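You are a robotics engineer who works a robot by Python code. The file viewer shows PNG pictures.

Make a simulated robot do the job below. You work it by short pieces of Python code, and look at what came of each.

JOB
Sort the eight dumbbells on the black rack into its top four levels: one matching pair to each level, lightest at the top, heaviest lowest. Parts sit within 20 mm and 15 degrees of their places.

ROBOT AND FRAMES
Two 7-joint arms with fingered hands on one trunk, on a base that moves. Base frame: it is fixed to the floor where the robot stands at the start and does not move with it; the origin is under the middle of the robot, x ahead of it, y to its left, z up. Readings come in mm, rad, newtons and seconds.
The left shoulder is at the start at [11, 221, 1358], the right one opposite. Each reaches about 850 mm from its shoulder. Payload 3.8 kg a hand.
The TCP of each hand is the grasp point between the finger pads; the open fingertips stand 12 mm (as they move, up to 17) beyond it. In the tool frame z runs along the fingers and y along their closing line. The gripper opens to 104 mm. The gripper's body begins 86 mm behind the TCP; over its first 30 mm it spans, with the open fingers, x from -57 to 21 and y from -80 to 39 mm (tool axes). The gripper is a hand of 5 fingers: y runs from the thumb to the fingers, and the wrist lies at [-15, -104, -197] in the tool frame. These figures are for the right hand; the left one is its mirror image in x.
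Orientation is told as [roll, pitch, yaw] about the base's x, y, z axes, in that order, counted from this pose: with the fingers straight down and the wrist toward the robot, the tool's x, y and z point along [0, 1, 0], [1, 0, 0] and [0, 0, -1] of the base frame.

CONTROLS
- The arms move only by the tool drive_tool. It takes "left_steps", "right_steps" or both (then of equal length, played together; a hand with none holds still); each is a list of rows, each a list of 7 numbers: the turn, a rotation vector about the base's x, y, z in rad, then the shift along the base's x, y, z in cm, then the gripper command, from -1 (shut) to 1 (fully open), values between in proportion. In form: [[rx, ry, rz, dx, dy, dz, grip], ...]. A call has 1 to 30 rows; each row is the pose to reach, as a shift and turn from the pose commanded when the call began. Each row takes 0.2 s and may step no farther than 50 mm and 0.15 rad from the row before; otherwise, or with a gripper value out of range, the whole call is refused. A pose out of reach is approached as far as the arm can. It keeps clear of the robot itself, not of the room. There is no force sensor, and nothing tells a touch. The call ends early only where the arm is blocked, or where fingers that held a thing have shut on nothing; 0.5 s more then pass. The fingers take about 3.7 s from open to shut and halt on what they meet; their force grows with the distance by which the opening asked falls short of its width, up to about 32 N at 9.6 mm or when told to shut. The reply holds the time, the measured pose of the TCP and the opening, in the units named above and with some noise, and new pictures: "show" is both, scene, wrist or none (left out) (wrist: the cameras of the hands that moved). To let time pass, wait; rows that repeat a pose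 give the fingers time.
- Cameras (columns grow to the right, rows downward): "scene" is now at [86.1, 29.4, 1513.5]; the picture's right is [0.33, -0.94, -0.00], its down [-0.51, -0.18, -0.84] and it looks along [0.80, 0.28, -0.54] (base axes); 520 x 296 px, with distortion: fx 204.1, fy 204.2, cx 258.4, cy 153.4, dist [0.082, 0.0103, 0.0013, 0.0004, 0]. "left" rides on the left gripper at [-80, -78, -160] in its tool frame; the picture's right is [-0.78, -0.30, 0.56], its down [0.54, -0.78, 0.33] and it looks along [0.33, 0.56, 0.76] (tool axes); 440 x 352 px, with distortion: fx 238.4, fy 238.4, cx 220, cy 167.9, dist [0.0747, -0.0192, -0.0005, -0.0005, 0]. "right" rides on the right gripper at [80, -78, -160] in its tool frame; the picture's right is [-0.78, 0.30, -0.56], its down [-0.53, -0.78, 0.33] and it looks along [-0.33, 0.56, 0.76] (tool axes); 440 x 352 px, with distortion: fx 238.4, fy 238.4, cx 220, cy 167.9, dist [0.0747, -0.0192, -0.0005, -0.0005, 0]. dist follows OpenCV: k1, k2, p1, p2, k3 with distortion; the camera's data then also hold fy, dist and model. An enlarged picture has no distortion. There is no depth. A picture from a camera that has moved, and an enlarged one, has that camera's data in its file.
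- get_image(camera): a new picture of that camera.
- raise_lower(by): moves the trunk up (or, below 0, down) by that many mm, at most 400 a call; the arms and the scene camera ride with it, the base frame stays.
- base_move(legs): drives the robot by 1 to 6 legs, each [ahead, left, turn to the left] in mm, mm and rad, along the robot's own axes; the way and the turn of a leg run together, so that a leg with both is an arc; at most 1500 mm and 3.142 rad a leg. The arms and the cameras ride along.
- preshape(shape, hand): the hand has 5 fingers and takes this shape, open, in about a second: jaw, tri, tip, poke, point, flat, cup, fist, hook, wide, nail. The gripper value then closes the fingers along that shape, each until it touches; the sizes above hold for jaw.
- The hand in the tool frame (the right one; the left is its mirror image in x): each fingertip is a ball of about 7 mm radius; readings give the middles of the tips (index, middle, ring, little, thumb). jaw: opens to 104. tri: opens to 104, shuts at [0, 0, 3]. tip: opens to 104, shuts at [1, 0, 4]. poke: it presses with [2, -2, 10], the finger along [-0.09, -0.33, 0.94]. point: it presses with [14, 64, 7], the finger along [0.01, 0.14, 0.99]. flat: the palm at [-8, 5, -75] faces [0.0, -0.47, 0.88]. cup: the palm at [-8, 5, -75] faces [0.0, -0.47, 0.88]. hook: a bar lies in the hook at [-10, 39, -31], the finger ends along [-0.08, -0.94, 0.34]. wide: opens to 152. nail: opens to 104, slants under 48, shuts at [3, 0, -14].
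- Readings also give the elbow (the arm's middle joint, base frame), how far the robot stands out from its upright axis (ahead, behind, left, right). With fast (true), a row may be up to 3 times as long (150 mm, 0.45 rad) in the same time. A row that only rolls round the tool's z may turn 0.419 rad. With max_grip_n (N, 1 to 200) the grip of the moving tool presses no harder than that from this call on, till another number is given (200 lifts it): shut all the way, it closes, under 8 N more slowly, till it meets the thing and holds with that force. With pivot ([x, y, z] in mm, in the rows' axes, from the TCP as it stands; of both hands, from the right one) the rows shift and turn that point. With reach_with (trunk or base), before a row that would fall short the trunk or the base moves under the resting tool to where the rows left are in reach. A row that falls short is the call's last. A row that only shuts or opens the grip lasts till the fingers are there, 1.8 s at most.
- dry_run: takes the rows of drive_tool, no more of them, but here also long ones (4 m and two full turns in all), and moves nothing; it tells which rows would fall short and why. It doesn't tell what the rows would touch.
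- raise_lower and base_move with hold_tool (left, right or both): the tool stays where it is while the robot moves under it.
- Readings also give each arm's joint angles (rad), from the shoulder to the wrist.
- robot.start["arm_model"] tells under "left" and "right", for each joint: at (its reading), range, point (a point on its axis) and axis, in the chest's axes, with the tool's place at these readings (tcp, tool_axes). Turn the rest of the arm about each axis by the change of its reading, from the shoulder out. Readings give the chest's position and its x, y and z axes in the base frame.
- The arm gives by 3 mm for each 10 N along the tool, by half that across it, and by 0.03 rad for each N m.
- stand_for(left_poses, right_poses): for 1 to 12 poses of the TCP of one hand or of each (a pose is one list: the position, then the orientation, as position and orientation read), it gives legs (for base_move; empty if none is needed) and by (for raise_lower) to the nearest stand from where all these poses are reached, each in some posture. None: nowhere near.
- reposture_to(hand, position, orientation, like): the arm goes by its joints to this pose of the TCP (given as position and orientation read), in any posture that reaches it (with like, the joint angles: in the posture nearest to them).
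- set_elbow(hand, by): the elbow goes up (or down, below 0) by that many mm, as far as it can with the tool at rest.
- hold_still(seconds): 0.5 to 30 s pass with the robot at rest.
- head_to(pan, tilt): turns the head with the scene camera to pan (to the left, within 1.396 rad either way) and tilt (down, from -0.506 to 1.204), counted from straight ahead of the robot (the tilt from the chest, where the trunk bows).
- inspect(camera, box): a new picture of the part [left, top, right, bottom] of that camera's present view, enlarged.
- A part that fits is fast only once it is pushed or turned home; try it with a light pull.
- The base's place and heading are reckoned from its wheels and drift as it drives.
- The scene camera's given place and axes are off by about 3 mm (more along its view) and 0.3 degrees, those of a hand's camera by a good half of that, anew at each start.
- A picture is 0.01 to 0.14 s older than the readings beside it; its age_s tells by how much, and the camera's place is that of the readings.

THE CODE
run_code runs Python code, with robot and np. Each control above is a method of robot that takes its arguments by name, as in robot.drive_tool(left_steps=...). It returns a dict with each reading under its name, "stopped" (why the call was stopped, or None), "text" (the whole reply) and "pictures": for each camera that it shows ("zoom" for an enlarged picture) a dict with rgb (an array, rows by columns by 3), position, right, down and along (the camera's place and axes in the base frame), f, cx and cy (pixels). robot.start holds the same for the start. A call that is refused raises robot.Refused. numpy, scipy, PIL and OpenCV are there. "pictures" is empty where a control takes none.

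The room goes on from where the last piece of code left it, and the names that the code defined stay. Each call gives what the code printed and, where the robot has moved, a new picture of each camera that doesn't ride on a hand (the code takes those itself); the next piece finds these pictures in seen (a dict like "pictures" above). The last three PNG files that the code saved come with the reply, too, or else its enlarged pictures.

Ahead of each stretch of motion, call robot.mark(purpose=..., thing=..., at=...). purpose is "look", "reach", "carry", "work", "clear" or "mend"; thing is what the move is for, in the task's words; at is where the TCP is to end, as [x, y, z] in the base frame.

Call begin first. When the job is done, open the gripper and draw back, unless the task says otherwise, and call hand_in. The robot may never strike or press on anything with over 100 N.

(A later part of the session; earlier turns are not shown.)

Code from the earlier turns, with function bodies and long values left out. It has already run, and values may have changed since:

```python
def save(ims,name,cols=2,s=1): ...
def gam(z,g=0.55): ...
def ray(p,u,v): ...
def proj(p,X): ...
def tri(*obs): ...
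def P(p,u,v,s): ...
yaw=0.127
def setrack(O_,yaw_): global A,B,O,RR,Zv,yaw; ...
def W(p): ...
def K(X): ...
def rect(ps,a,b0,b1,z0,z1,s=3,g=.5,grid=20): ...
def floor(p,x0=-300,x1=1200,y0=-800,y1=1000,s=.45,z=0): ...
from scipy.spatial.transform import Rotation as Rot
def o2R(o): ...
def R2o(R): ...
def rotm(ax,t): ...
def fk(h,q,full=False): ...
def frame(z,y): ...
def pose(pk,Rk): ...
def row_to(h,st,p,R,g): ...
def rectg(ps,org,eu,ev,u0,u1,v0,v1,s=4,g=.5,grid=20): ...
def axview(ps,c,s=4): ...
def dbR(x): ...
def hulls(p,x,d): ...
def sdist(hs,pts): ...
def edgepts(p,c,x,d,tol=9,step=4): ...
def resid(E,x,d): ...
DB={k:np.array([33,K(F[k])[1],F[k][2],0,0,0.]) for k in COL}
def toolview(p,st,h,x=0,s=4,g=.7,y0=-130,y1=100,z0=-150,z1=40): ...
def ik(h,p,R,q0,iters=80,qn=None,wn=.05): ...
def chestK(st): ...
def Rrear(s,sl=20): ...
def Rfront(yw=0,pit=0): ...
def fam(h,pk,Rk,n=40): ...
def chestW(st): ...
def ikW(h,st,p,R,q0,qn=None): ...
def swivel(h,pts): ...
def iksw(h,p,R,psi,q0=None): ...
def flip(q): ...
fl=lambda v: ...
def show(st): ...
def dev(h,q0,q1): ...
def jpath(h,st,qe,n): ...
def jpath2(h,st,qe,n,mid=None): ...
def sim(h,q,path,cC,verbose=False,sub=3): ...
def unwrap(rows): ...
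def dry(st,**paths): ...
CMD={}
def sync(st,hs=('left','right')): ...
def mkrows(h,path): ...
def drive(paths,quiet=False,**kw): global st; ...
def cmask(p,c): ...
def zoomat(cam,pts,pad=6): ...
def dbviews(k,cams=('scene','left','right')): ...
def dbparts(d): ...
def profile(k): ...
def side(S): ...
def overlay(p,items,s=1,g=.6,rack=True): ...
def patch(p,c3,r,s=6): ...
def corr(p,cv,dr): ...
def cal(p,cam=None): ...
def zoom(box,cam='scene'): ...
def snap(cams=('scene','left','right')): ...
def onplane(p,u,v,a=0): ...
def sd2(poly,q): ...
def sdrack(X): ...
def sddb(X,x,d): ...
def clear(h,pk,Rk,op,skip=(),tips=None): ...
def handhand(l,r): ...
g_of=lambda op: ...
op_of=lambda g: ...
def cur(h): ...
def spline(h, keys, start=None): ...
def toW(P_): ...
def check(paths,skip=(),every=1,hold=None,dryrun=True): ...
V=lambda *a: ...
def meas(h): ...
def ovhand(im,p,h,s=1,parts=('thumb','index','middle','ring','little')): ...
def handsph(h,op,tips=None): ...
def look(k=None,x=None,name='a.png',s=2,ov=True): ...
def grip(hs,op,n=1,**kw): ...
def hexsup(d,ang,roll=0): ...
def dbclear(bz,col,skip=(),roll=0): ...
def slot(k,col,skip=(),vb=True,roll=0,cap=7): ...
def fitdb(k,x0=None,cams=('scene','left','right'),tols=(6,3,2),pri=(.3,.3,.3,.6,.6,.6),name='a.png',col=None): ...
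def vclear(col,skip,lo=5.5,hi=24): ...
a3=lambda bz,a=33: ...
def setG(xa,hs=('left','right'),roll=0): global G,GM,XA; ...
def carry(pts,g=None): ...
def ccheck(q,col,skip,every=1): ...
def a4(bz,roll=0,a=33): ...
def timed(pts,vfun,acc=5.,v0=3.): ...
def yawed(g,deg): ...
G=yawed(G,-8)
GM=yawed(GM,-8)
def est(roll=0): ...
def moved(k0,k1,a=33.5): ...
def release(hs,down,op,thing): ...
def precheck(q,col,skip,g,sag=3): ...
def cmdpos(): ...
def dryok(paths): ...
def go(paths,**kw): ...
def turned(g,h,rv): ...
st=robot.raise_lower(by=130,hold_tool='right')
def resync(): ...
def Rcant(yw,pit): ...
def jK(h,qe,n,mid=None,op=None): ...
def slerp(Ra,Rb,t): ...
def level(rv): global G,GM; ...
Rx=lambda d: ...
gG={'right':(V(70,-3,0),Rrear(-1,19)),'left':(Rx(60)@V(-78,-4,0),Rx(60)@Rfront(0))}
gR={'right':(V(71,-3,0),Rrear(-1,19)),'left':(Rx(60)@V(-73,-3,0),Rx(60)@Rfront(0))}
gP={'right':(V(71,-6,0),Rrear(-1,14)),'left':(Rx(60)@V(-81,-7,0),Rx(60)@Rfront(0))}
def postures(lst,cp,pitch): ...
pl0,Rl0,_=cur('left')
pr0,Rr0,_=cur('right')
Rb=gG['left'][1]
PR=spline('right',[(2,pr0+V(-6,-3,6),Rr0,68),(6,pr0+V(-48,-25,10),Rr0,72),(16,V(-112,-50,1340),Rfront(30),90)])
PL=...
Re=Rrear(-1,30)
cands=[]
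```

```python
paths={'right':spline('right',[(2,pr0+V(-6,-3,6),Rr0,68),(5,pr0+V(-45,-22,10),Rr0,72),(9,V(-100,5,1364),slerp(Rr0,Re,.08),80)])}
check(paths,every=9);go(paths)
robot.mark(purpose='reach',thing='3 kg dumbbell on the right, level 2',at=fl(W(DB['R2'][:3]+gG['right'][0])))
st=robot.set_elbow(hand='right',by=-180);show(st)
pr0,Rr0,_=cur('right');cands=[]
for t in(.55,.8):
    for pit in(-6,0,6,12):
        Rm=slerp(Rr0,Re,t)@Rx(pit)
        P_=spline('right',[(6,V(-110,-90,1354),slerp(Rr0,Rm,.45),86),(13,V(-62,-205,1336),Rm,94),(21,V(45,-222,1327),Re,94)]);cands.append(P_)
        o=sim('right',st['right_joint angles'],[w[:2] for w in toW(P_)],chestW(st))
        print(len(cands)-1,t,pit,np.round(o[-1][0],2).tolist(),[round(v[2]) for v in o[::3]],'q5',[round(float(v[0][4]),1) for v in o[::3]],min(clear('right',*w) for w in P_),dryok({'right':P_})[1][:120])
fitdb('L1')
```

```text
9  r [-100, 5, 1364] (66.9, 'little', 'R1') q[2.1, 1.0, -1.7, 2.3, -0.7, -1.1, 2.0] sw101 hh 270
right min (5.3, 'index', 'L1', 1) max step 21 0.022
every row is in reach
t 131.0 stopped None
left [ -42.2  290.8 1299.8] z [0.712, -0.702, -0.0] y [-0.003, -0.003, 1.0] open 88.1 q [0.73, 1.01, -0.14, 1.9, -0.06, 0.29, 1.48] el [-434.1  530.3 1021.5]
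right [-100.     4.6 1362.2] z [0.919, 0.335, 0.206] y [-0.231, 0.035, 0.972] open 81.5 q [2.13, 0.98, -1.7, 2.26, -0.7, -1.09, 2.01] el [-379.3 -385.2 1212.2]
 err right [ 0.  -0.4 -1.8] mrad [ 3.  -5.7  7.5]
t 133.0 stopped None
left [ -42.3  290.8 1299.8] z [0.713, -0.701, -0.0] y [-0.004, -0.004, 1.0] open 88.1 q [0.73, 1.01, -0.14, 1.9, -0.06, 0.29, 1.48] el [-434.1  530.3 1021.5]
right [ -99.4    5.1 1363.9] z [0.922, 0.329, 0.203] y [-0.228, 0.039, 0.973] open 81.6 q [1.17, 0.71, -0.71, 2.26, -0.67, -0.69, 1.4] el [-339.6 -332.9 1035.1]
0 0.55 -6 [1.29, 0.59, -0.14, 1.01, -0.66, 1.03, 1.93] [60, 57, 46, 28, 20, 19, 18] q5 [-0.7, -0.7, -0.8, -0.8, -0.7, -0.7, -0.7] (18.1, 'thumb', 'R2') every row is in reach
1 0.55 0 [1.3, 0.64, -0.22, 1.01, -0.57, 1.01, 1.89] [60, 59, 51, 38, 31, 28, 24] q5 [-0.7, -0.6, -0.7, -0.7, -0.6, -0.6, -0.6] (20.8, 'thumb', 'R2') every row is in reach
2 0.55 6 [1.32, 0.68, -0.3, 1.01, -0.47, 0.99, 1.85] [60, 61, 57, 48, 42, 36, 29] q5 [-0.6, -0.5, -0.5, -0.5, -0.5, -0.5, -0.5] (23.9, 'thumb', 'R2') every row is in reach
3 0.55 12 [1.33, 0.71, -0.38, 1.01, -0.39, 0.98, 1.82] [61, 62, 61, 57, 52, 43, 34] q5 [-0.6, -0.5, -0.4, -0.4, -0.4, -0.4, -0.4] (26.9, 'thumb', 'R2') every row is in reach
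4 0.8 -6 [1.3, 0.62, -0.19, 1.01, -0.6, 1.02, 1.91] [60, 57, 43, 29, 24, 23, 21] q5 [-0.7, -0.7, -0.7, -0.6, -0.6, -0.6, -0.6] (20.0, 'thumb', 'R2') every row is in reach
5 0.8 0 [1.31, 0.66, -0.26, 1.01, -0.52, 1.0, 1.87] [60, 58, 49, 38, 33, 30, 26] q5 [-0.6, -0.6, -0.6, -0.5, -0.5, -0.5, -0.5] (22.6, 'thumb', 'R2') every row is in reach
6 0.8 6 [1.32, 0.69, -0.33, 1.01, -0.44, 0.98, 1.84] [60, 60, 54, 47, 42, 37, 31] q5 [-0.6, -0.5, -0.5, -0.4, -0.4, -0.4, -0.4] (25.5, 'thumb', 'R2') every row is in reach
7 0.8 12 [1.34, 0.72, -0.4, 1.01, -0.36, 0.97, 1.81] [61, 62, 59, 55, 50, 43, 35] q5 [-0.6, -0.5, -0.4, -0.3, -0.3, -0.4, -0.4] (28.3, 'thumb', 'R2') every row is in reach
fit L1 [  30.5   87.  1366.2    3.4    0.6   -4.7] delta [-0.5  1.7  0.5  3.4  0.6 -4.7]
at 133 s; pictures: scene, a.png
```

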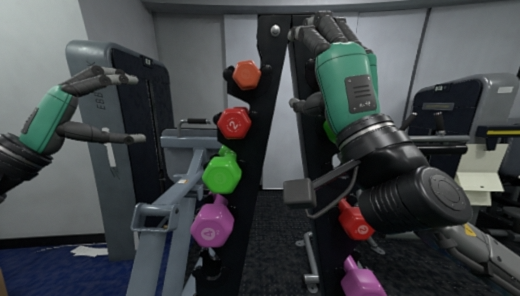

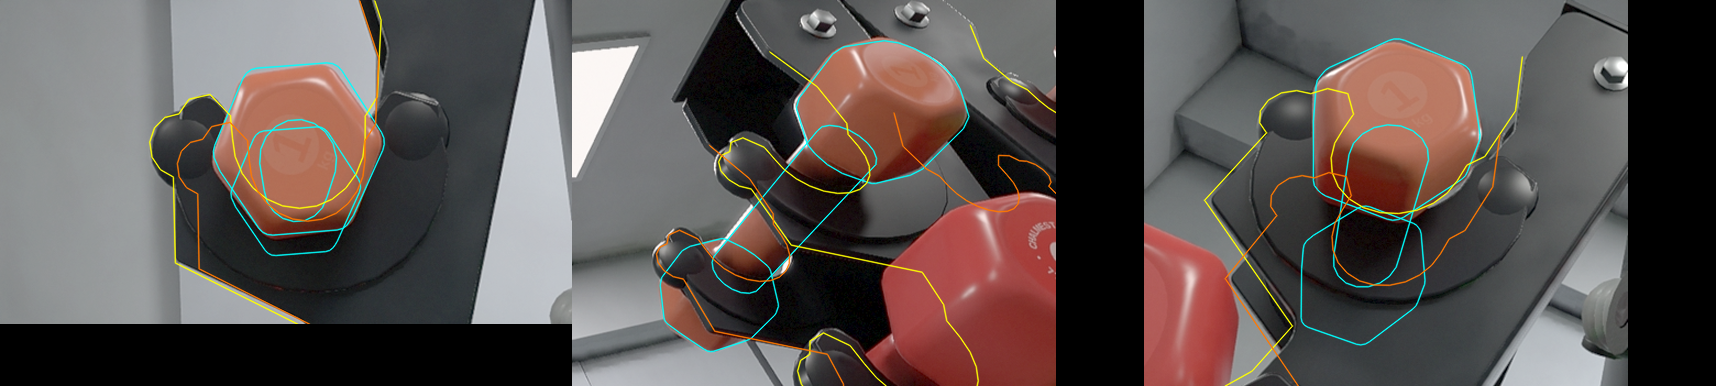

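```python
DB['L1']=V(30.5,86.5,1366,3.4,0,-4.7)
PL=spline('left',[(10,V(-100,235,1314),Rot.from_rotvec(np.radians([0,-6,0])).as_matrix()@slerp(Rl0,Rb,.5),92),(21,V(-116,90,1327),Rb,94)])
paths={'left':PL,'right':cands[7]};check(paths,every=7);go(paths)
st=robot.base_move(legs=[[0,-105,0]],hold_tool='right');show(st);print(K(list(st['robot x, y, heading'][:2])+[0]),st['robot x, y, heading'])
assert not st['stopped']
st=robot.raise_lower(by=-55);show(st);resync()
xa=fitdb('R2');xb=fitdb('R4',name='b.png');xc=fitdb('R1',name='c.png');xd=fitdb('L3',name=None)
```

```text
7  l [-84, 258, 1309] (119.4, 'index', 'L2') q[0.6, 1.1, -0.0, 2.1, -0.2, 0.1, 1.3] sw54 r [-108, -108, 1352] (29.3, 'thumb', 'R2') q[0.8, 1.2, -0.2, 2.2, -0.4, -0.1, 1.8] sw59 hh 322
14  l [-109, 179, 1320] (66.4, 'index', 'L1') q[1.5, 1.3, -0.9, 2.4, 0.1, -0.4, 0.7] sw78 r [-51, -209, 1334] (64.1, 'thumb', 'R2') q[1.0, 1.1, -0.3, 1.6, -0.3, 0.6, 2.0] sw48 hh 326
21  l [-116, 90, 1327] (46.5, 'thumb', 'L2') q[1.8, 0.9, -1.1, 2.4, 0.3, -0.9, 0.3] sw89 r [45, -222, 1327] (57.2, 'thumb', 'rack') q[1.3, 0.7, -0.4, 1.0, -0.4, 1.0, 1.8] sw32 hh 287
left min (46.5, 'thumb', 'L2', 21) max step 18 0.091
right min (28.3, 'thumb', 'R2', 8) max step 22 0.066
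every row is in reach
t 137.4 stopped None
left [-115.9   89.4 1326.6] z [1.0, 0.0, 0.001] y [-0.0, -0.87, 0.493] open 92.0 q [1.84, 0.89, -1.13, 2.35, 0.29, -0.93, 0.26] el [-344.1  494.3 1175.2]
right [  44.4 -222.4 1326.2] z [0.497, 0.868, 0.003] y [-0.004, -0.001, 1.0] open 94.3 q [1.35, 0.73, -0.41, 1.01, -0.35, 0.97, 1.8] el [-334.  -342.  1081.5]
 err left [ 0.1 -0.6 -0.4] mrad [ 7.6 -1.   0.4]
 err right [-0.6 -0.4 -0.8] mrad [ 1.4 -3.5  3. ]
t 140.5 stopped None
left [-116.3  -13.9 1327.2] z [1.0, 0.0, 0.001] y [-0.0, -0.869, 0.494] open 92.0 q [1.84, 0.89, -1.13, 2.35, 0.29, -0.93, 0.26] el [-345.2  391.4 1173. ]
right [  44.7 -222.3 1326.2] z [0.493, 0.87, 0.003] y [-0.005, -0.001, 1.0] open 94.3 q [1.27, 0.65, -0.45, 1.26, -0.37, 0.71, 1.75] el [-325.8 -427.1 1055.9]
[-602.5  -38.4    0. ] [111.1, 15.9, 0.154]
t 141.8 stopped None
left [-116.7  -15.4 1273. ] z [1.0, -0.0, 0.002] y [-0.001, -0.868, 0.496] open 92.0 q [1.52, 0.66, -0.7, 2.4, 0.36, -1.1, -0.13] el [-288.9  341.9 1031.1]
right [  43.6 -222.2 1274. ] z [0.498, 0.867, 0.004] y [-0.007, -0.0, 1.0] open 94.3 q [1.36, 0.78, -0.58, 1.38, -0.14, 0.63, 1.65] el [-323.9 -457.7 1007.3]
left cmd-meas [ 0.7  1.1 -1.6]
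right cmd-meas [ 1.   0.3 -1.6]
fit R2 [  33.3 -107.  1273.5   -0.2    0.3   -0.3] delta [ 0.1 -1.7 -1.8 -0.6  1.6 -0. ]
fit R4 [  35.4 -151.3 1062.7   -0.1    0.3    0.4] delta [ 1.4 -0.9  0.1  0.1  0.   0.3]
fit R1 [  32.1  -79.2 1376.1   -2.4    0.6    0.2] delta [-0.9 -0.9  0.6 -2.4  0.6  0.2]
fit L3 [  31.9  136.2 1174.3    1.2    0.7    1.1] delta [ 0.2 -0.6 -1.   1.2  0.7  1.1]
at 142 s; pictures: scene, a.png, b.png, c.png
```

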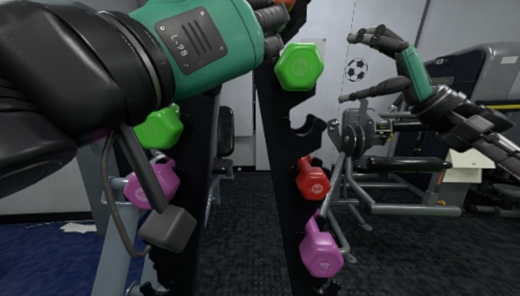

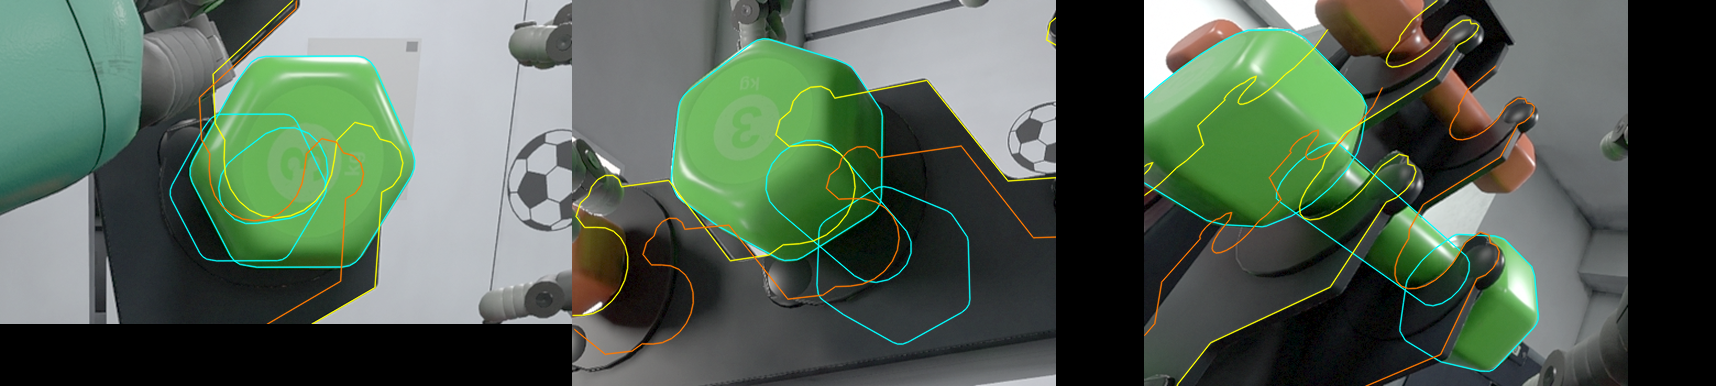

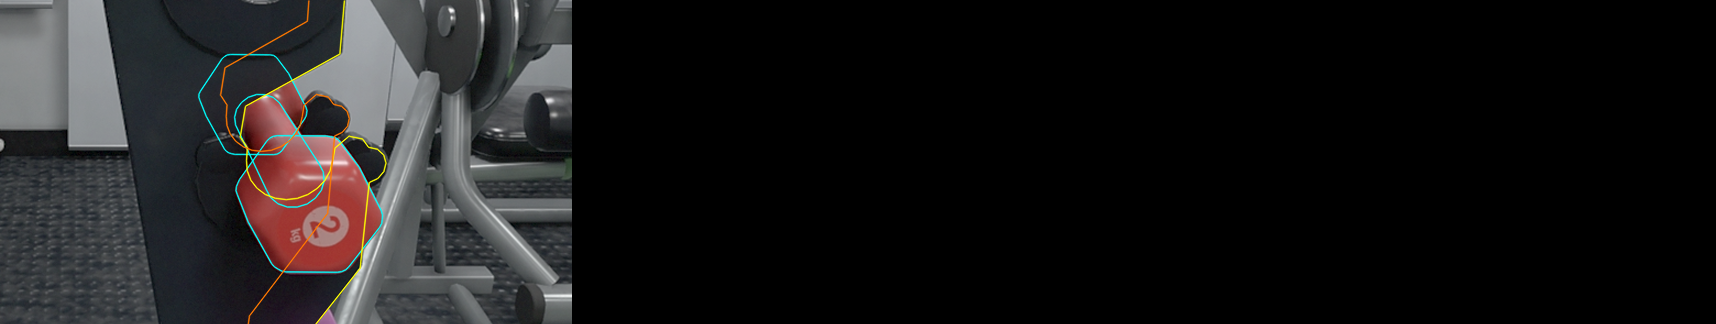

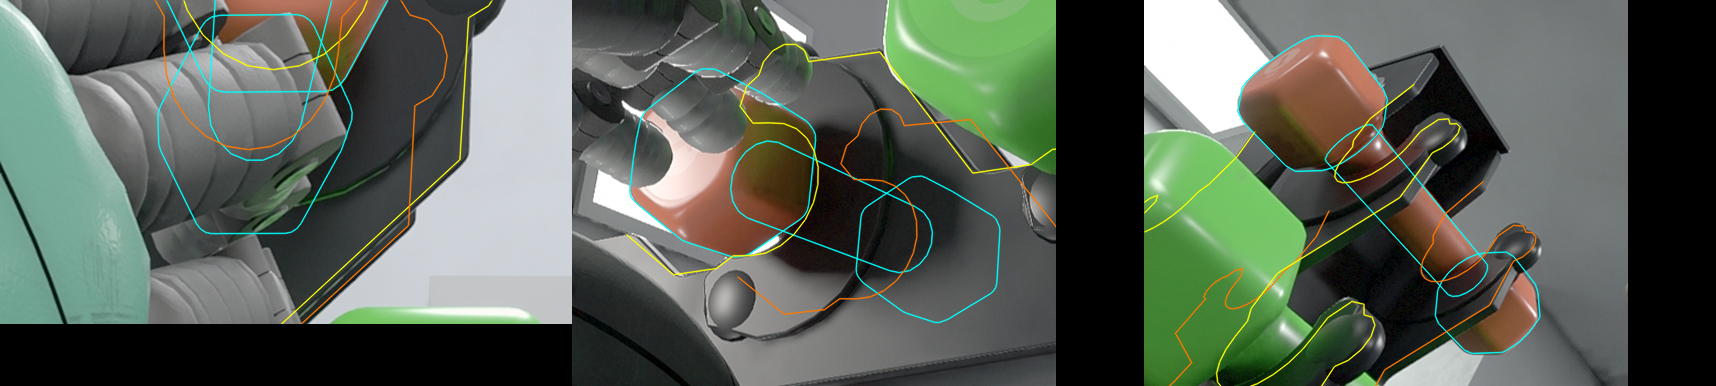

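```python
setrack(W([0,-.9,0]),yaw);DB['R2']=V(33.3,-106.1,1274.3,0,0,0);DB['R1']=V(32.3,-78.3,1375.8,-2.4,0,0)
zc=zoomat('scene',[[0,-90,1140],[0,-190,1240]],2);zd=zoomat('scene',[[0,-110,1050],[0,-205,1145]],2)
save([overlay(zc,[],1.7,.45),overlay(zd,[],1.7,.45)],'a.png')
x=DB['R2'][:3];g=gG
r2=slot('R2','green',('R2',));r3=slot('R3','green',('R2',))
pts=np.vstack([a4(r2),a4([(-199,1255),(-193,1220)]),a4(r3[6::-1],[0,2,4,6,8,8,8])]);q=timed(pts,vclear('green',('R2',)));precheck(q,'green',('R2',),g)
paths={'right':spline('right',[(7,x+V(64,-52,0),Rrear(-1,21),94),(13,x+g['right'][0],g['right'][1],94)]),
'left':spline('left',[(7,x+g['left'][0]+V(-50,4,0),g['left'][1],94),(13,x+g['left'][0],g['left'][1],94)])}
check(paths,every=2);cp_=carry(q,g);check({h:paths[h]+cp_[h] for h in g},skip=('R2',),every=8)
```

```text
R2 green [(-106.4, 1274.4, -0.1, 44.7), (-106.4, 1282.4, 5.5, 36.8), (-106.5, 1291.9, 6.2, 27.3), (-111.6, 1303.2, 7.2, 17.0), (-120.9, 1311.9, 7.0, 13.5), (-132.9, 1316.8, 7.1, 20.0), (-149.1, 1316.4, 8.9, 34.3), (-168.2, 1308.7, 12.1, 54.6), (-184.8, 1292.1, 15.4, 77.3)]
R3 green [(-127.8, 1169.8, -0.1, 45.7), (-127.8, 1177.8, 5.5, 53.7), (-128.0, 1187.3, 6.2, 63.2), (-134.6, 1197.3, 5.0, 73.2), (-144.1, 1204.3, 3.6, 80.2), (-154.8, 1209.8, 4.5, 85.7), (-170.6, 1211.8, 8.9, 87.6), (-189.6, 1204.1, 12.1, 80.8), (-206.2, 1187.5, 15.4, 68.4)]
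right [((3.4, 31), ('thumb', 'rack'))]
left []
db min [ 3.4 13.5] rows 31
2  r [54, -212, 1273] (45.7, 'thumb', 'rack') q[1.4, 0.7, -0.6, 1.3, -0.2, 0.7, 1.7] sw45 l [-114, -31, 1271] (36.9, 'index', 'R2') q[1.5, 0.6, -0.7, 2.4, 0.3, -1.1, -0.1] sw72 hh 193
4  r [75, -191, 1274] (34.1, 'thumb', 'rack') q[1.5, 0.6, -0.7, 1.1, -0.2, 0.8, 1.7] sw44 l [-107, -67, 1271] (30.5, 'middle', 'R2') q[1.6, 0.5, -0.8, 2.3, 0.2, -1.2, -0.1] sw74 hh 173
6  r [93, -168, 1274] (23.7, 'thumb', 'rack') q[1.6, 0.5, -0.7, 0.9, -0.2, 0.9, 1.7] sw43 l [-99, -98, 1271] (28.1, 'middle', 'R2') q[1.6, 0.4, -0.9, 2.2, 0.1, -1.2, -0.1] sw75 hh 153
8  r [99, -149, 1274] (19.4, 'thumb', 'rack') q[1.6, 0.4, -0.7, 0.9, -0.2, 0.9, 1.6] sw43 l [-88, -105, 1271] (23.3, 'middle', 'R2') q[1.6, 0.4, -0.9, 2.2, 0.1, -1.1, -0.1] sw75 hh 135
10  r [102, -127, 1274] (12.2, 'thumb', 'rack') q[1.6, 0.4, -0.7, 0.8, -0.2, 0.9, 1.6] sw44 l [-66, -107, 1271] (13.7, 'middle', 'R2') q[1.6, 0.4, -0.9, 2.1, 0.1, -1.1, -0.1] sw73 hh 116
12  r [103, -112, 1274] (7.4, 'thumb', 'rack') q[1.6, 0.4, -0.7, 0.8, -0.2, 0.9, 1.6] sw44 l [-48, -108, 1271] (9.1, 'thumb', 'R2') q[1.6, 0.3, -0.9, 2.0, 0.1, -1.0, -0.1] sw72 hh 95
13  r [103, -109, 1274] (6.1, 'thumb', 'rack') q[1.6, 0.4, -0.7, 0.8, -0.2, 0.9, 1.6] sw44 l [-45, -108, 1271] (7.9, 'thumb', 'R2') q[1.6, 0.3, -0.9, 2.0, 0.1, -1.0, -0.1] sw72 hh 92
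right min (6.1, 'thumb', 'rack', 13) max step 16 0.031
left min (7.9, 'thumb', 'R2', 13) max step 19 0.001
every row is in reach
8  r [99, -149, 1274] (19.4, 'thumb', 'rack') q[1.6, 0.4, -0.7, 0.9, -0.2, 0.9, 1.6] sw43 l [-88, -105, 1271] (66.9, 'ring', 'R1') q[1.6, 0.4, -0.9, 2.2, 0.1, -1.1, -0.1] sw75 hh 135
16  r [103, -109, 1291] (4.8, 'thumb', 'rack') q[1.7, 0.4, -0.7, 0.8, -0.2, 0.9, 1.6] sw44 l [-45, -108, 1288] (22.4, 'little', 'R1') q[1.6, 0.3, -0.9, 2.0, 0.2, -1.0, -0.1] sw72 hh 110
24  r [103, -160, 1314] (30.4, 'thumb', 'rack') q[1.8, 0.4, -0.7, 0.6, -0.2, 1.0, 1.7] sw42 l [-45, -159, 1311] (35.9, 'thumb', 'rack') q[1.7, 0.2, -0.9, 1.8, 0.1, -1.0, -0.1] sw76 hh 110
32  r [103, -174, 1212] (27.0, 'thumb', 'rack') q[1.5, 0.5, -0.7, 0.8, -0.2, 1.0, 1.6] sw43 l [-45, -173, 1208] (35.3, 'thumb', 'rack') q[1.5, 0.2, -1.1, 2.0, -0.2, -1.0, 0.0] sw73 hh 110
40  r [103, -133, 1192] (4.4, 'thumb', 'rack') q[1.4, 0.4, -0.6, 0.9, -0.1, 1.0, 1.5] sw39 l [-45, -132, 1189] (32.4, 'index', 'rack') q[1.5, 0.4, -1.1, 2.1, -0.0, -1.0, -0.1] sw75 hh 110
44  r [103, -131, 1169] (1.7, 'index', 'rack') q[1.4, 0.4, -0.6, 0.9, -0.1, 1.0, 1.4] sw39 l [-45, -129, 1166] (31.5, 'index', 'rack') q[1.5, 0.4, -1.1, 2.1, -0.1, -1.0, -0.1] sw75 hh 110
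right min (1.7, 'index', 'rack', 44) max step 23 0.031
left min (14.5, 'little', 'R1', 18) max step 23 0.02
every row is in reach
at 142 s; pictures: scene, a.png
```

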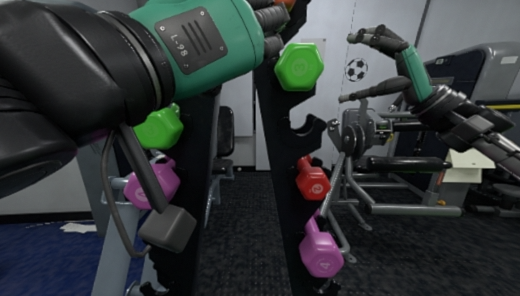

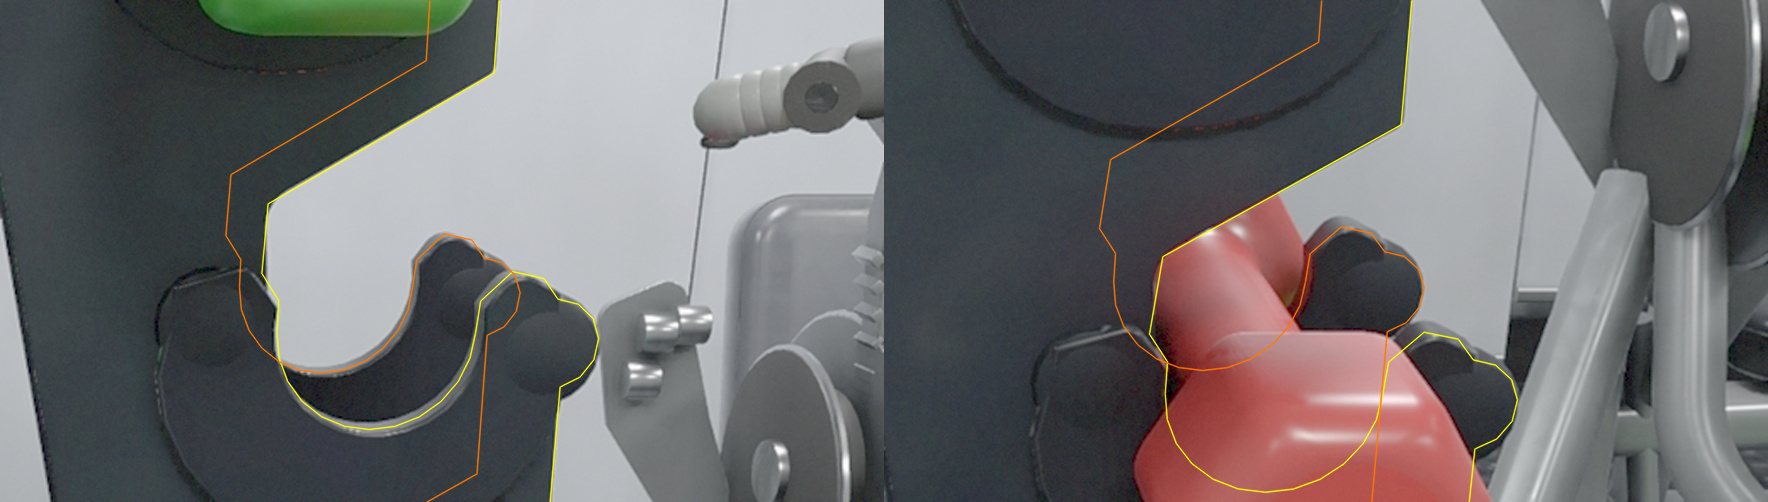

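```python
g['right']=(V(70.5,-2.5,0),Rrear(-1,17.5))
paths['right']=spline('right',[(7,x+V(64,-52,0),Rrear(-1,20),94),(13,x+g['right'][0],g['right'][1],94)])
go(paths);grip(('left','right'),0)
assert all(48<st[h+'_opening']<68 for h in CMD)
x0=fitdb('R2',name=None)
setG(x-V(-1,0,4))
robot.mark(purpose='carry',thing='3 kg dumbbell to the right cradle of level 3',at=fl(W(V(33,*r3[0])+G['right'][0])))
q=timed(np.vstack([XA,a4(r2[1:3],0,34)]),lambda q:7);go(carry(q));print(st['left_fingertips'],st['right_fingertips'],q[-1]);est()
x1=fitdb('R2',np.r_[q[-1,:3],0,0,0])
```

```text
t 144.8 stopped None
left [ -45.  -108.  1270.9] z [1.0, 0.001, -0.002] y [0.002, -0.865, 0.501] open 92.0 q [1.61, 0.35, -0.91, 2.04, 0.12, -1.01, -0.1] el [-245.9  259.4 1043.2]
right [ 103.3 -108.3 1274.7] z [0.304, 0.953, -0.0] y [-0.0, 0.0, 1.0] open 94.3 q [1.65, 0.35, -0.73, 0.78, -0.19, 0.93, 1.63] el [-248.9 -340.4 1057.4]
 err right [-0.5  0.3  0.4] mrad [-0.2 -0.1 -3.4]
 err left [-0.3  0.1  0.1] mrad [-1.4  2.4  1.4]
t 147.0 stopped None
left [ -46.8 -107.3 1271.1] z [1.0, 0.003, -0.002] y [0.004, -0.867, 0.499] open 54.5 q [1.61, 0.35, -0.91, 2.04, 0.12, -1.02, -0.1] el [-244.4  258.6 1040. ]
right [ 103.5 -108.2 1274.2] z [0.3, 0.954, -0.0] y [-0.0, 0.0, 1.0] open 55.9 q [1.66, 0.35, -0.73, 0.78, -0.19, 0.93, 1.63] el [-247.2 -343.  1058.5]
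 err left [-2.1  0.8  0.3] mrad [1.6 2.4 3.4]
 err right [-0.3  0.4 -0.1] mrad [-0.2 -0.1  0.6]
left [[-6.1, 38.9, 4.0], [11.0, 38.3, 3.8], [28.4, 32.7, -1.2], [42.2, 34.0, -11.9], [-0.2, -38.6, 3.5]]
right [[6.3, 35.9, 3.9], [-11.7, 37.5, 3.8], [-28.5, 32.6, 0.3], [-42.2, 31.9, -12.2], [0.0, -40.7, 3.1]]
fit R2 [  33.7 -109.  1277.3   -1.8   -3.6   -0.4] delta [ 0.4 -2.9  3.  -1.8 -3.6 -0.4]
t 149.2 stopped None
left [ -43.9 -107.7 1292.8] z [1.0, 0.005, -0.012] y [0.01, -0.866, 0.5] open 52.7 q [1.67, 0.32, -0.89, 2.0, 0.18, -1.04, -0.13] el [-241.6  252.8 1056.8]
right [ 107.5 -107.8 1294.4] z [0.3, 0.954, -0.002] y [0.006, 0.001, 1.0] open 54.5 q [1.71, 0.34, -0.74, 0.74, -0.2, 0.93, 1.66] el [-247.8 -340.1 1073. ]
 err left [1.1 0.8 0.4] mrad [-0.5 11.9  4.9]
 err right [ 4.   1.2 -1.5] mrad [-0.8  5.7  0.6]
[[-8.4, 37.1, 3.6], [10.7, 37.4, 3.7], [28.4, 31.4, 0.0], [42.2, 34.0, -11.9], [-1.6, -39.5, 3.2]] [[6.3, 32.7, 4.0], [-11.0, 32.7, 4.1], [-28.1, 28.9, 0.0], [-42.2, 31.9, -12.2], [2.2, -44.4, 2.8]] [  34.  -106.5 1291.9    0. ]
by left [  37.2 -106.5 1292. ]
by right [  38.3 -105.7 1290.5]
fit R2 [  35.  -109.1 1293.6   -1.    -1.    -0.6] delta [ 1.  -2.6  1.8 -1.  -1.  -0.6]
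at 149 s; pictures: scene, a.png
```

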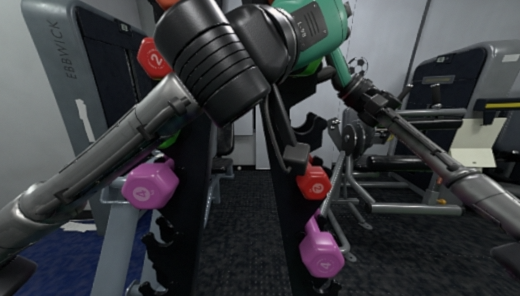

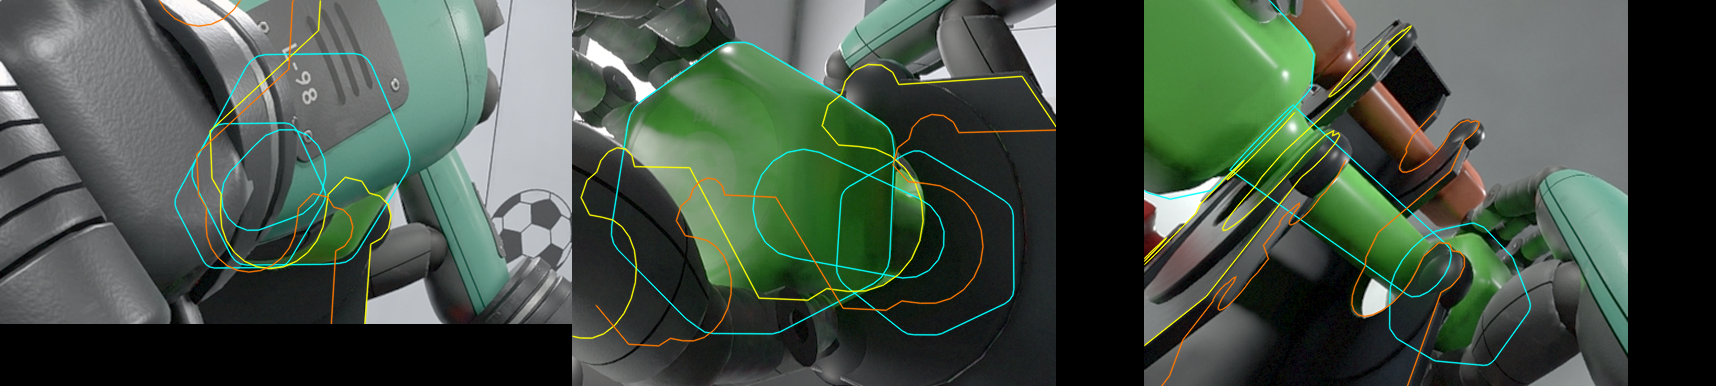

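```python
def pinch(h):
    p,R,_=meas(h);T=np.array(st[h+'_fingertips']);return p+R@((T[0]+T[1])/4+T[4]/2)
def refpinch(xs): 
    global PREF
    PREF={h:pinch(h)-np.array(v) for h,v in xs.items()}
def est(roll=0):
    o={h:pinch(h)-Rx(roll)@PREF[h] for h in PREF};print('est',o);return o
def setG2(roll=0,dz=0):
    global G,GM,XA
    o=est(roll);m=np.mean(list(o.values()),0);XA=np.r_[m+[0,0,dz],roll];G={};GM={}
    for h in o:
        v=V(m[0],o[h][1],o[h][2]+dz);G[h]=(Rx(-roll)@(cur(h)[0]-v),Rx(-roll)@cur(h)[1]);GM[h]=(Rx(-roll)@(meas(h)[0]-v),Rx(-roll)@meas(h)[1])
refpinch({'left':[36.3,-106,1294],'right':[36.3,-105.8,1290.6]});setG2()
pts=np.vstack([XA,a4(r2[3:],0,34),a4([(-199,1255),(-193,1220)],0,34),a4(r3[6]+[-4,0],0,34)]);q=timed(pts,vclear('green',('R2',)));ccheck(q,'green',('R2',),3)
go(carry(q));print(st['left_fingertips'],st['right_fingertips'],q[-1]);o=est()
x1=fitdb('R2',np.r_[np.mean(list(o.values()),0),0,0,0],tols=(2.5,1.5),pri=(1,1,1,1.5,1.5,1))
```

```text
est {'left': array([  36.3, -106. , 1294. ]), 'right': array([  36.3, -105.8, 1290.6])}
1 [  35.  -107.9 1297.     0. ] [ 6.8 22.4] [(23.5, 'little', 'R1'), (8.4, 'thumb', 'rack')]
4 [  34.  -123.6 1313.6    0. ] [ 6.9 14.4] [(30.1, 'little', 'R1'), (12.8, 'thumb', 'rack')]
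7 [  34.  -146.2 1316.5    0. ] [ 8.4 31.7] [(35.1, 'thumb', 'rack'), (22.2, 'thumb', 'rack')]
10 [  34.  -177.5 1301.2    0. ] [13.1 66.5] [(31.9, 'thumb', 'rack'), (34.4, 'thumb', 'rack')]
13 [  34.  -198.8 1248.6    0. ] [33.6 99. ] [(36.1, 'thumb', 'rack'), (42.3, 'thumb', 'rack')]
16 [  34.  -179.8 1212.9    0. ] [13.7 88.8] [(32.6, 'thumb', 'rack'), (25.3, 'thumb', 'rack')]
17 [  34.  -174.6 1211.8    0. ] [10.2 87.6] [(33.2, 'thumb', 'rack'), (24.0, 'thumb', 'rack')]
6  l [-47, -141, 1315] (38.7, 'thumb', 'rack') q[1.7, 0.2, -0.9, 1.9, 0.2, -1.1, -0.1] sw76 r [101, -141, 1322] (16.4, 'thumb', 'rack') q[1.8, 0.4, -0.7, 0.7, -0.2, 1.0, 1.7] sw43 hh 113
12  l [-47, -198, 1270] (35.7, 'thumb', 'rack') q[1.7, 0.1, -1.0, 1.8, -0.0, -1.1, -0.0] sw77 r [101, -199, 1276] (46.8, 'index', 'rack') q[1.7, 0.5, -0.7, 0.7, -0.2, 1.1, 1.7] sw41 hh 113
17  l [-47, -177, 1210] (33.7, 'thumb', 'rack') q[1.5, 0.2, -1.1, 2.0, -0.2, -1.0, 0.0] sw74 r [101, -178, 1217] (20.7, 'thumb', 'rack') q[1.5, 0.5, -0.7, 0.8, -0.2, 1.1, 1.6] sw43 hh 113
left min (25.0, 'little', 'R1', 1) max step 23 0.0
right min (5.6, 'thumb', 'rack', 2) max step 23 0.0
every row is in reach
t 153.1 stopped None
left [ -45.8 -176.3 1208.4] z [1.0, 0.004, -0.003] y [0.005, -0.863, 0.505] open 52.5 q [1.55, 0.19, -1.08, 1.96, -0.16, -1.03, 0.03] el [-241.4  210.8 1017.1]
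right [ 105.1 -177.9 1214.6] z [0.298, 0.955, 0.0] y [0.005, -0.002, 1.0] open 54.1 q [1.54, 0.46, -0.69, 0.77, -0.16, 1.08, 1.61] el [-263.5 -373.1 1032.3]
 err left [ 1.5  0.8 -1.8] mrad [-5.4  3.3  3.9]
 err right [ 3.9 -0.1 -2.4] mrad [2.2 5.4 2.6]
[[-7.9, 35.8, 3.9], [10.7, 37.4, 3.7], [27.3, 30.7, 0.1], [42.2, 34.0, -11.9], [-1.6, -39.5, 3.2]] [[6.9, 31.8, 4.0], [-9.7, 33.2, 3.8], [-28.1, 28.9, 0.0], [-42.2, 31.9, -12.2], [0.3, -43.8, 3.3]] [  34.  -174.6 1211.8    0. ]
est {'left': array([  34.5, -174.3, 1209.6]), 'right': array([  34.4, -175.9, 1211. ])}
fit R2 [  34.1 -175.2 1210.9    0.1    0.    -0.7] delta [-0.3 -0.1  0.6  0.1  0.  -0.7]
at 153 s; pictures: scene, a.png
```

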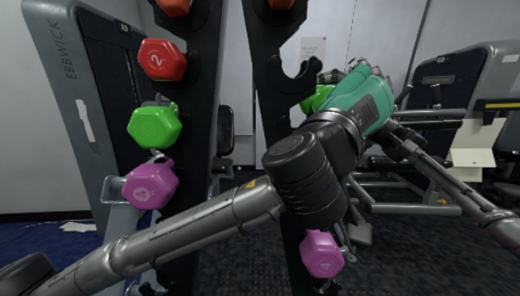

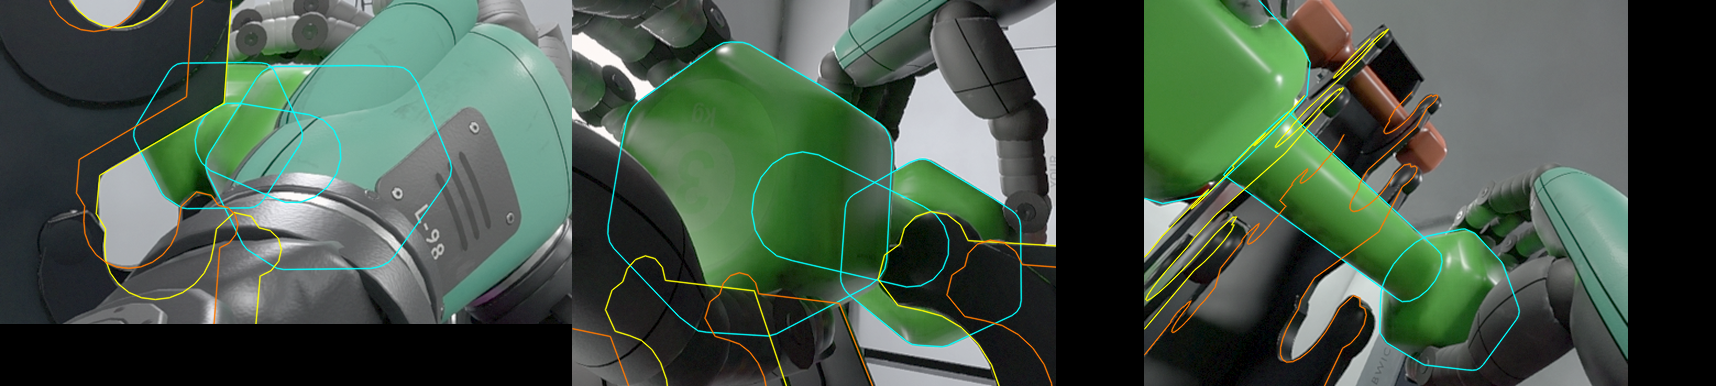

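```python
setG2(dz=.5)
pts=np.vstack([XA,a4(r3[5::-1],[2,4,6,8,8,8],34.5),a4(r3[0]+[0,-5],8,34.5)]);q=timed(pts,vclear('green',('R2',)));ccheck(q,'green',('R2',),3)
go(carry(q));print(st['left_fingertips'],st['right_fingertips']);est(8)
moved('R2','R3',33.5);DB['R3'][5]=8;fitdb('R3',tols=(3,1.5),pri=(1,1,1,1.5,1.5,.6))
```

```text
est {'left': array([  34.5, -174.3, 1209.6]), 'right': array([  34.4, -175.9, 1211. ])}
1 [  34.5 -169.8 1210.7    0.3] [ 7.7 86.5] [(33.4, 'thumb', 'rack'), (22.9, 'thumb', 'rack')]
4 [  34.5 -151.9 1209.     2.4] [ 3.7 84.3] [(33.9, 'thumb', 'rack'), (15.5, 'thumb', 'rack')]
7 [  34.5 -138.4 1200.6    5.1] [ 4.1 75.3] [(31.2, 'thumb', 'rack'), (10.2, 'thumb', 'rack')]
10 [  34.5 -127.9 1186.9    8. ] [ 6.1 60.9] [(30.9, 'index', 'rack'), (6.2, 'thumb', 'rack')]
13 [  34.5 -127.8 1169.5    8. ] [-0.4 43.6] [(30.6, 'index', 'rack'), (6.0, 'thumb', 'rack')]
14 [  34.5 -127.8 1164.8    8. ] [-5.1 38.9] [(30.6, 'index', 'rack'), (6.0, 'thumb', 'rack')]
6  l [-47, -146, 1203] (32.9, 'thumb', 'rack') q[1.6, 0.3, -1.1, 2.1, -0.0, -1.0, -0.0] sw76 r [101, -145, 1209] (7.9, 'thumb', 'rack') q[1.5, 0.4, -0.6, 0.9, -0.1, 1.0, 1.5] sw41 hh 112
12  l [-47, -131, 1175] (32.3, 'index', 'rack') q[1.5, 0.4, -1.1, 2.1, -0.0, -1.0, -0.1] sw76 r [101, -131, 1180] (3.2, 'thumb', 'rack') q[1.4, 0.4, -0.6, 0.9, -0.1, 1.0, 1.4] sw39 hh 112
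14  l [-47, -131, 1165] (32.3, 'index', 'rack') q[1.5, 0.4, -1.1, 2.1, -0.1, -1.0, -0.1] sw75 r [101, -131, 1170] (3.1, 'thumb', 'rack') q[1.4, 0.4, -0.6, 0.9, -0.1, 1.0, 1.4] sw39 hh 112
left min (32.3, 'index', 'rack', 12) max step 7 0.02
right min (3.1, 'thumb', 'rack', 14) max step 7 0.02
every row is in reach
t 156.3 stopped None
left [ -46.3 -130.1 1168.1] z [1.0, 0.001, -0.001] y [0.002, -0.924, 0.382] open 52.7 q [1.49, 0.41, -1.1, 2.12, -0.07, -0.98, -0.05] el [-258.  272. 1008.]
right [ 103.6 -131.5 1172. ] z [0.301, 0.943, 0.138] y [0.003, -0.146, 0.989] open 52.5 q [1.37, 0.35, -0.61, 0.86, -0.08, 1.02, 1.44] el [-267.7 -345.   983.6]
 err left [1.  0.5 3.6] mrad [-8.   0.7  1.5]
 err right [ 2.3 -1.   2. ] mrad [ 7.1  3.5 -0.1]
[[-7.3, 37.3, 4.0], [10.4, 38.1, 4.6], [27.3, 30.7, 0.1], [42.2, 34.0, -11.9], [0.6, -40.1, 3.4]] [[7.2, 34.3, 3.7], [-10.2, 34.5, 3.8], [-28.0, 30.5, 0.3], [-42.2, 31.9, -12.2], [0.2, -42.7, 3.2]]
est {'left': array([  34.4, -128. , 1170.7]), 'right': array([  33. , -129.3, 1170.2])}
fit R3 [  32.9 -128.1 1168.7    0.1   -0.3    7.4] delta [-0.6 -0.3 -1.1  0.1 -0.3 -0.6]
at 156 s; pictures: scene, a.png
```

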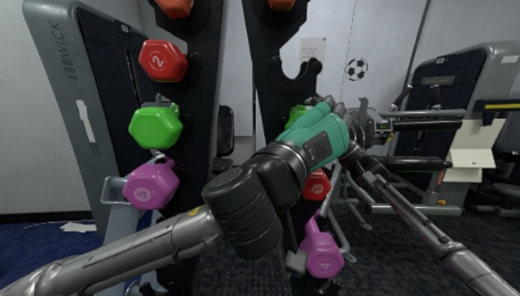

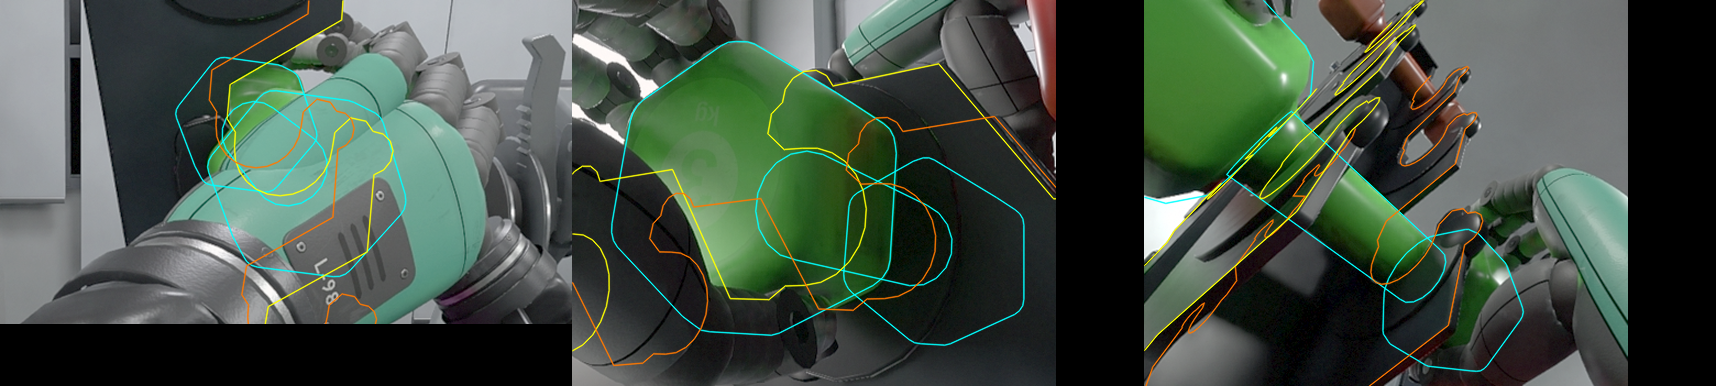

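```python
release(('left','right'),None,90,'3 kg dumbbell on the right, level 3')
DB['R3']=V(33,-128.1,1169.5,0,0,7.5)
x=DB['R4'][:3];g=gR;g['right']=(V(70.5,-3,0),Rrear(-1,20))
r4=slot('R4','red',('R4',));r2=slot('R2','red',('R4',))
midr=[(-208,1116),(-222,1165),(-210,1235),(-192,1290)]
pts=np.vstack([a4(r4[:7]),a4(midr),a4(r2[7::-1])]);q=timed(pts,vclear('red',('R4',)));precheck(q,'red',('R4',),g)
pl0,Rl0,_=cur('left');pr0,Rr0,_=cur('right');gl=x+g['left'][0]
paths={'right':spline('right',[(4,pr0+V(-4,-42,-4),Rx(5)@Rrear(-1,21),90),(10,V(84,-218,1108),Rrear(-1,28),82),(15,x+V(61,-52,1),Rrear(-1,25),78),(21,x+g['right'][0],g['right'][1],78)]),
'left':spline('left',[(4,pl0+V(-34,-1,0),Rl0,90),(10,V(-97,-142,1112),slerp(Rl0,g['left'][1],.6),84),(15,gl+V(-43,0,1),g['left'][1],80),(21,gl,g['left'][1],80)])}
check(paths,every=2);cp_=carry(q,g);check({h:paths[h]+cp_[h] for h in g},skip=('R4',),every=8)
```

```text
t 158.8 stopped None
left [ -45.9 -130.3 1164.2] z [1.0, 0.001, 0.001] y [0.001, -0.926, 0.378] open 92.4 q [1.48, 0.41, -1.1, 2.11, -0.08, -0.98, -0.05] el [-256.8  270.1 1001.6]
right [ 101.5 -129.2 1169.1] z [0.3, 0.945, 0.13] y [0.004, -0.137, 0.991] open 89.4 q [1.37, 0.35, -0.61, 0.85, -0.09, 1.03, 1.43] el [-264.2 -342.3  983.5]
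 err left [ 1.3  0.2 -0.3] mrad [-4.  -1.1  1.2]
 err right [ 0.3  1.4 -0.9] mrad [-1.9  4.1  0.9]
R4 red [(-150.3, 1062.5, -0.1, 43.8), (-150.3, 1070.5, 7.2, 35.8), (-151.4, 1081.3, 7.2, 24.9), (-157.1, 1091.7, 7.0, 15.0), (-166.2, 1099.4, 6.1, 11.1), (-177.1, 1104.9, 7.1, 15.1), (-192.6, 1104.5, 8.9, 27.3), (-210.9, 1097.3, 12.1, 46.0), (-227.0, 1081.4, 15.4, 68.4)]
R2 red [(-106.4, 1272.7, -0.1, 39.9), (-106.4, 1280.7, 7.2, 44.6), (-107.4, 1291.5, 7.2, 34.0), (-113.1, 1301.9, 7.0, 25.1), (-121.7, 1310.4, 7.1, 21.7), (-133.2, 1315.1, 7.1, 27.1), (-148.7, 1314.7, 8.9, 40.7), (-166.9, 1307.5, 12.1, 60.1), (-183.1, 1291.6, 15.4, 66.4)]
right [((5.6, 32), ('thumb', 'rack')), ((12.1, 7), ('index', 'R3'))]
left [((2.9, 4), ('little', 'R3'))]
db min [ 5.9 11.2] rows 32
2  r [100, -147, 1169] (8.6, 'thumb', 'R3') q[1.4, 0.4, -0.6, 0.9, -0.1, 1.0, 1.4] sw39 l [-62, -131, 1165] (10.8, 'thumb', 'R3') q[1.5, 0.4, -1.1, 2.2, -0.1, -1.0, -0.1] sw76 hh 110
4  r [97, -173, 1166] (17.0, 'thumb', 'R4') q[1.3, 0.5, -0.6, 1.0, -0.1, 1.0, 1.5] sw41 l [-81, -132, 1165] (18.7, 'thumb', 'R3') q[1.5, 0.4, -1.1, 2.2, -0.1, -1.1, -0.1] sw76 hh 127
6  r [93, -192, 1154] (17.3, 'thumb', 'R4') q[1.3, 0.5, -0.6, 1.0, -0.1, 1.0, 1.4] sw42 l [-89, -134, 1155] (23.6, 'middle', 'R3') q[1.5, 0.4, -1.1, 2.2, -0.1, -1.1, -0.0] sw76 hh 137
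8  r [87, -210, 1131] (14.2, 'thumb', 'rack') q[1.2, 0.6, -0.6, 1.1, -0.1, 0.9, 1.4] sw43 l [-95, -138, 1134] (25.8, 'middle', 'R3') q[1.4, 0.4, -1.2, 2.3, -0.2, -1.1, 0.0] sw74 hh 142
10  r [84, -218, 1108] (15.5, 'thumb', 'rack') q[1.1, 0.6, -0.6, 1.1, -0.1, 0.9, 1.4] sw43 l [-97, -142, 1112] (29.5, 'ring', 'R3') q[1.3, 0.4, -1.2, 2.2, -0.4, -1.1, 0.1] sw72 hh 143
12  r [87, -215, 1086] (19.6, 'thumb', 'rack') q[1.1, 0.6, -0.6, 1.1, -0.1, 1.0, 1.3] sw43 l [-94, -147, 1087] (32.8, 'thumb', 'R4') q[1.3, 0.4, -1.2, 2.2, -0.5, -1.0, 0.1] sw70 hh 140
14  r [93, -207, 1067] (19.0, 'thumb', 'rack') q[1.2, 0.5, -0.6, 1.0, -0.1, 1.1, 1.3] sw43 l [-86, -151, 1065] (27.1, 'thumb', 'R4') q[1.2, 0.4, -1.3, 2.2, -0.6, -1.0, 0.2] sw69 hh 133
16  r [97, -196, 1063] (17.6, 'thumb', 'rack') q[1.2, 0.5, -0.6, 0.9, -0.1, 1.1, 1.3] sw42 l [-76, -152, 1061] (20.5, 'middle', 'R4') q[1.2, 0.4, -1.3, 2.1, -0.6, -1.0, 0.2] sw68 hh 126
18  r [101, -175, 1063] (11.8, 'thumb', 'rack') q[1.2, 0.4, -0.6, 0.8, -0.1, 1.1, 1.3] sw42 l [-57, -152, 1060] (12.3, 'thumb', 'R4') q[1.2, 0.4, -1.3, 2.1, -0.6, -0.9, 0.3] sw69 hh 107
20  r [104, -156, 1063] (7.7, 'thumb', 'rack') q[1.3, 0.4, -0.6, 0.8, -0.1, 1.2, 1.3] sw42 l [-42, -152, 1060] (8.9, 'thumb', 'R4') q[1.2, 0.4, -1.2, 2.0, -0.6, -0.9, 0.3] sw69 hh 91
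21  r [104, -153, 1063] (6.4, 'thumb', 'rack') q[1.3, 0.4, -0.6, 0.8, -0.1, 1.2, 1.3] sw42 l [-39, -152, 1060] (8.3, 'thumb', 'R4') q[1.2, 0.4, -1.2, 2.0, -0.6, -0.9, 0.3] sw69 hh 88
right min (4.8, 'thumb', 'rack', 1) max step 15 0.033
left min (8.0, 'thumb', 'R3', 1) max step 14 0.018
every row is in reach
8  r [87, -210, 1131] (14.2, 'thumb', 'rack') q[1.2, 0.6, -0.6, 1.1, -0.1, 0.9, 1.4] sw43 l [-95, -138, 1134] (25.8, 'middle', 'R3') q[1.4, 0.4, -1.2, 2.3, -0.2, -1.1, 0.0] sw74 hh 142
16  r [97, -196, 1063] (17.6, 'thumb', 'rack') q[1.2, 0.5, -0.6, 0.9, -0.1, 1.1, 1.3] sw42 l [-76, -152, 1061] (38.2, 'little', 'R3') q[1.2, 0.4, -1.3, 2.1, -0.6, -1.0, 0.2] sw68 hh 126
24  r [104, -155, 1082] (4.3, 'thumb', 'rack') q[1.3, 0.4, -0.6, 0.8, -0.1, 1.1, 1.4] sw42 l [-40, -153, 1080] (4.1, 'little', 'R3') q[1.3, 0.4, -1.2, 2.0, -0.5, -0.9, 0.2] sw69 hh 105
32  r [104, -208, 1112] (36.9, 'thumb', 'rack') q[1.4, 0.5, -0.6, 0.7, -0.1, 1.2, 1.5] sw42 l [-40, -207, 1110] (22.0, 'little', 'R3') q[1.4, 0.2, -1.2, 1.9, -0.5, -1.0, 0.2] sw70 hh 105
40  r [104, -196, 1289] (41.5, 'index', 'rack') q[1.7, 0.5, -0.7, 0.7, -0.2, 1.0, 1.7] sw41 l [-40, -194, 1286] (39.7, 'thumb', 'rack') q[1.7, 0.1, -1.0, 1.8, 0.0, -1.0, -0.1] sw76 hh 105
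48  r [104, -119, 1306] (7.4, 'thumb', 'rack') q[1.7, 0.4, -0.7, 0.8, -0.2, 0.9, 1.7] sw43 l [-40, -118, 1303] (12.5, 'little', 'R1') q[1.7, 0.3, -0.9, 1.9, 0.2, -1.0, -0.1] sw74 hh 105
53  r [104, -109, 1273] (4.1, 'index', 'rack') q[1.6, 0.4, -0.7, 0.9, -0.2, 0.9, 1.6] sw43 l [-40, -108, 1270] (26.6, 'index', 'rack') q[1.6, 0.4, -0.9, 2.0, 0.1, -1.0, -0.1] sw72 hh 105
right min (4.1, 'index', 'rack', 53) max step 24 0.033
left min (-3.7, 'little', 'R3', 26) max step 24 0.018
every row is in reach
at 159 s; pictures: scene
```

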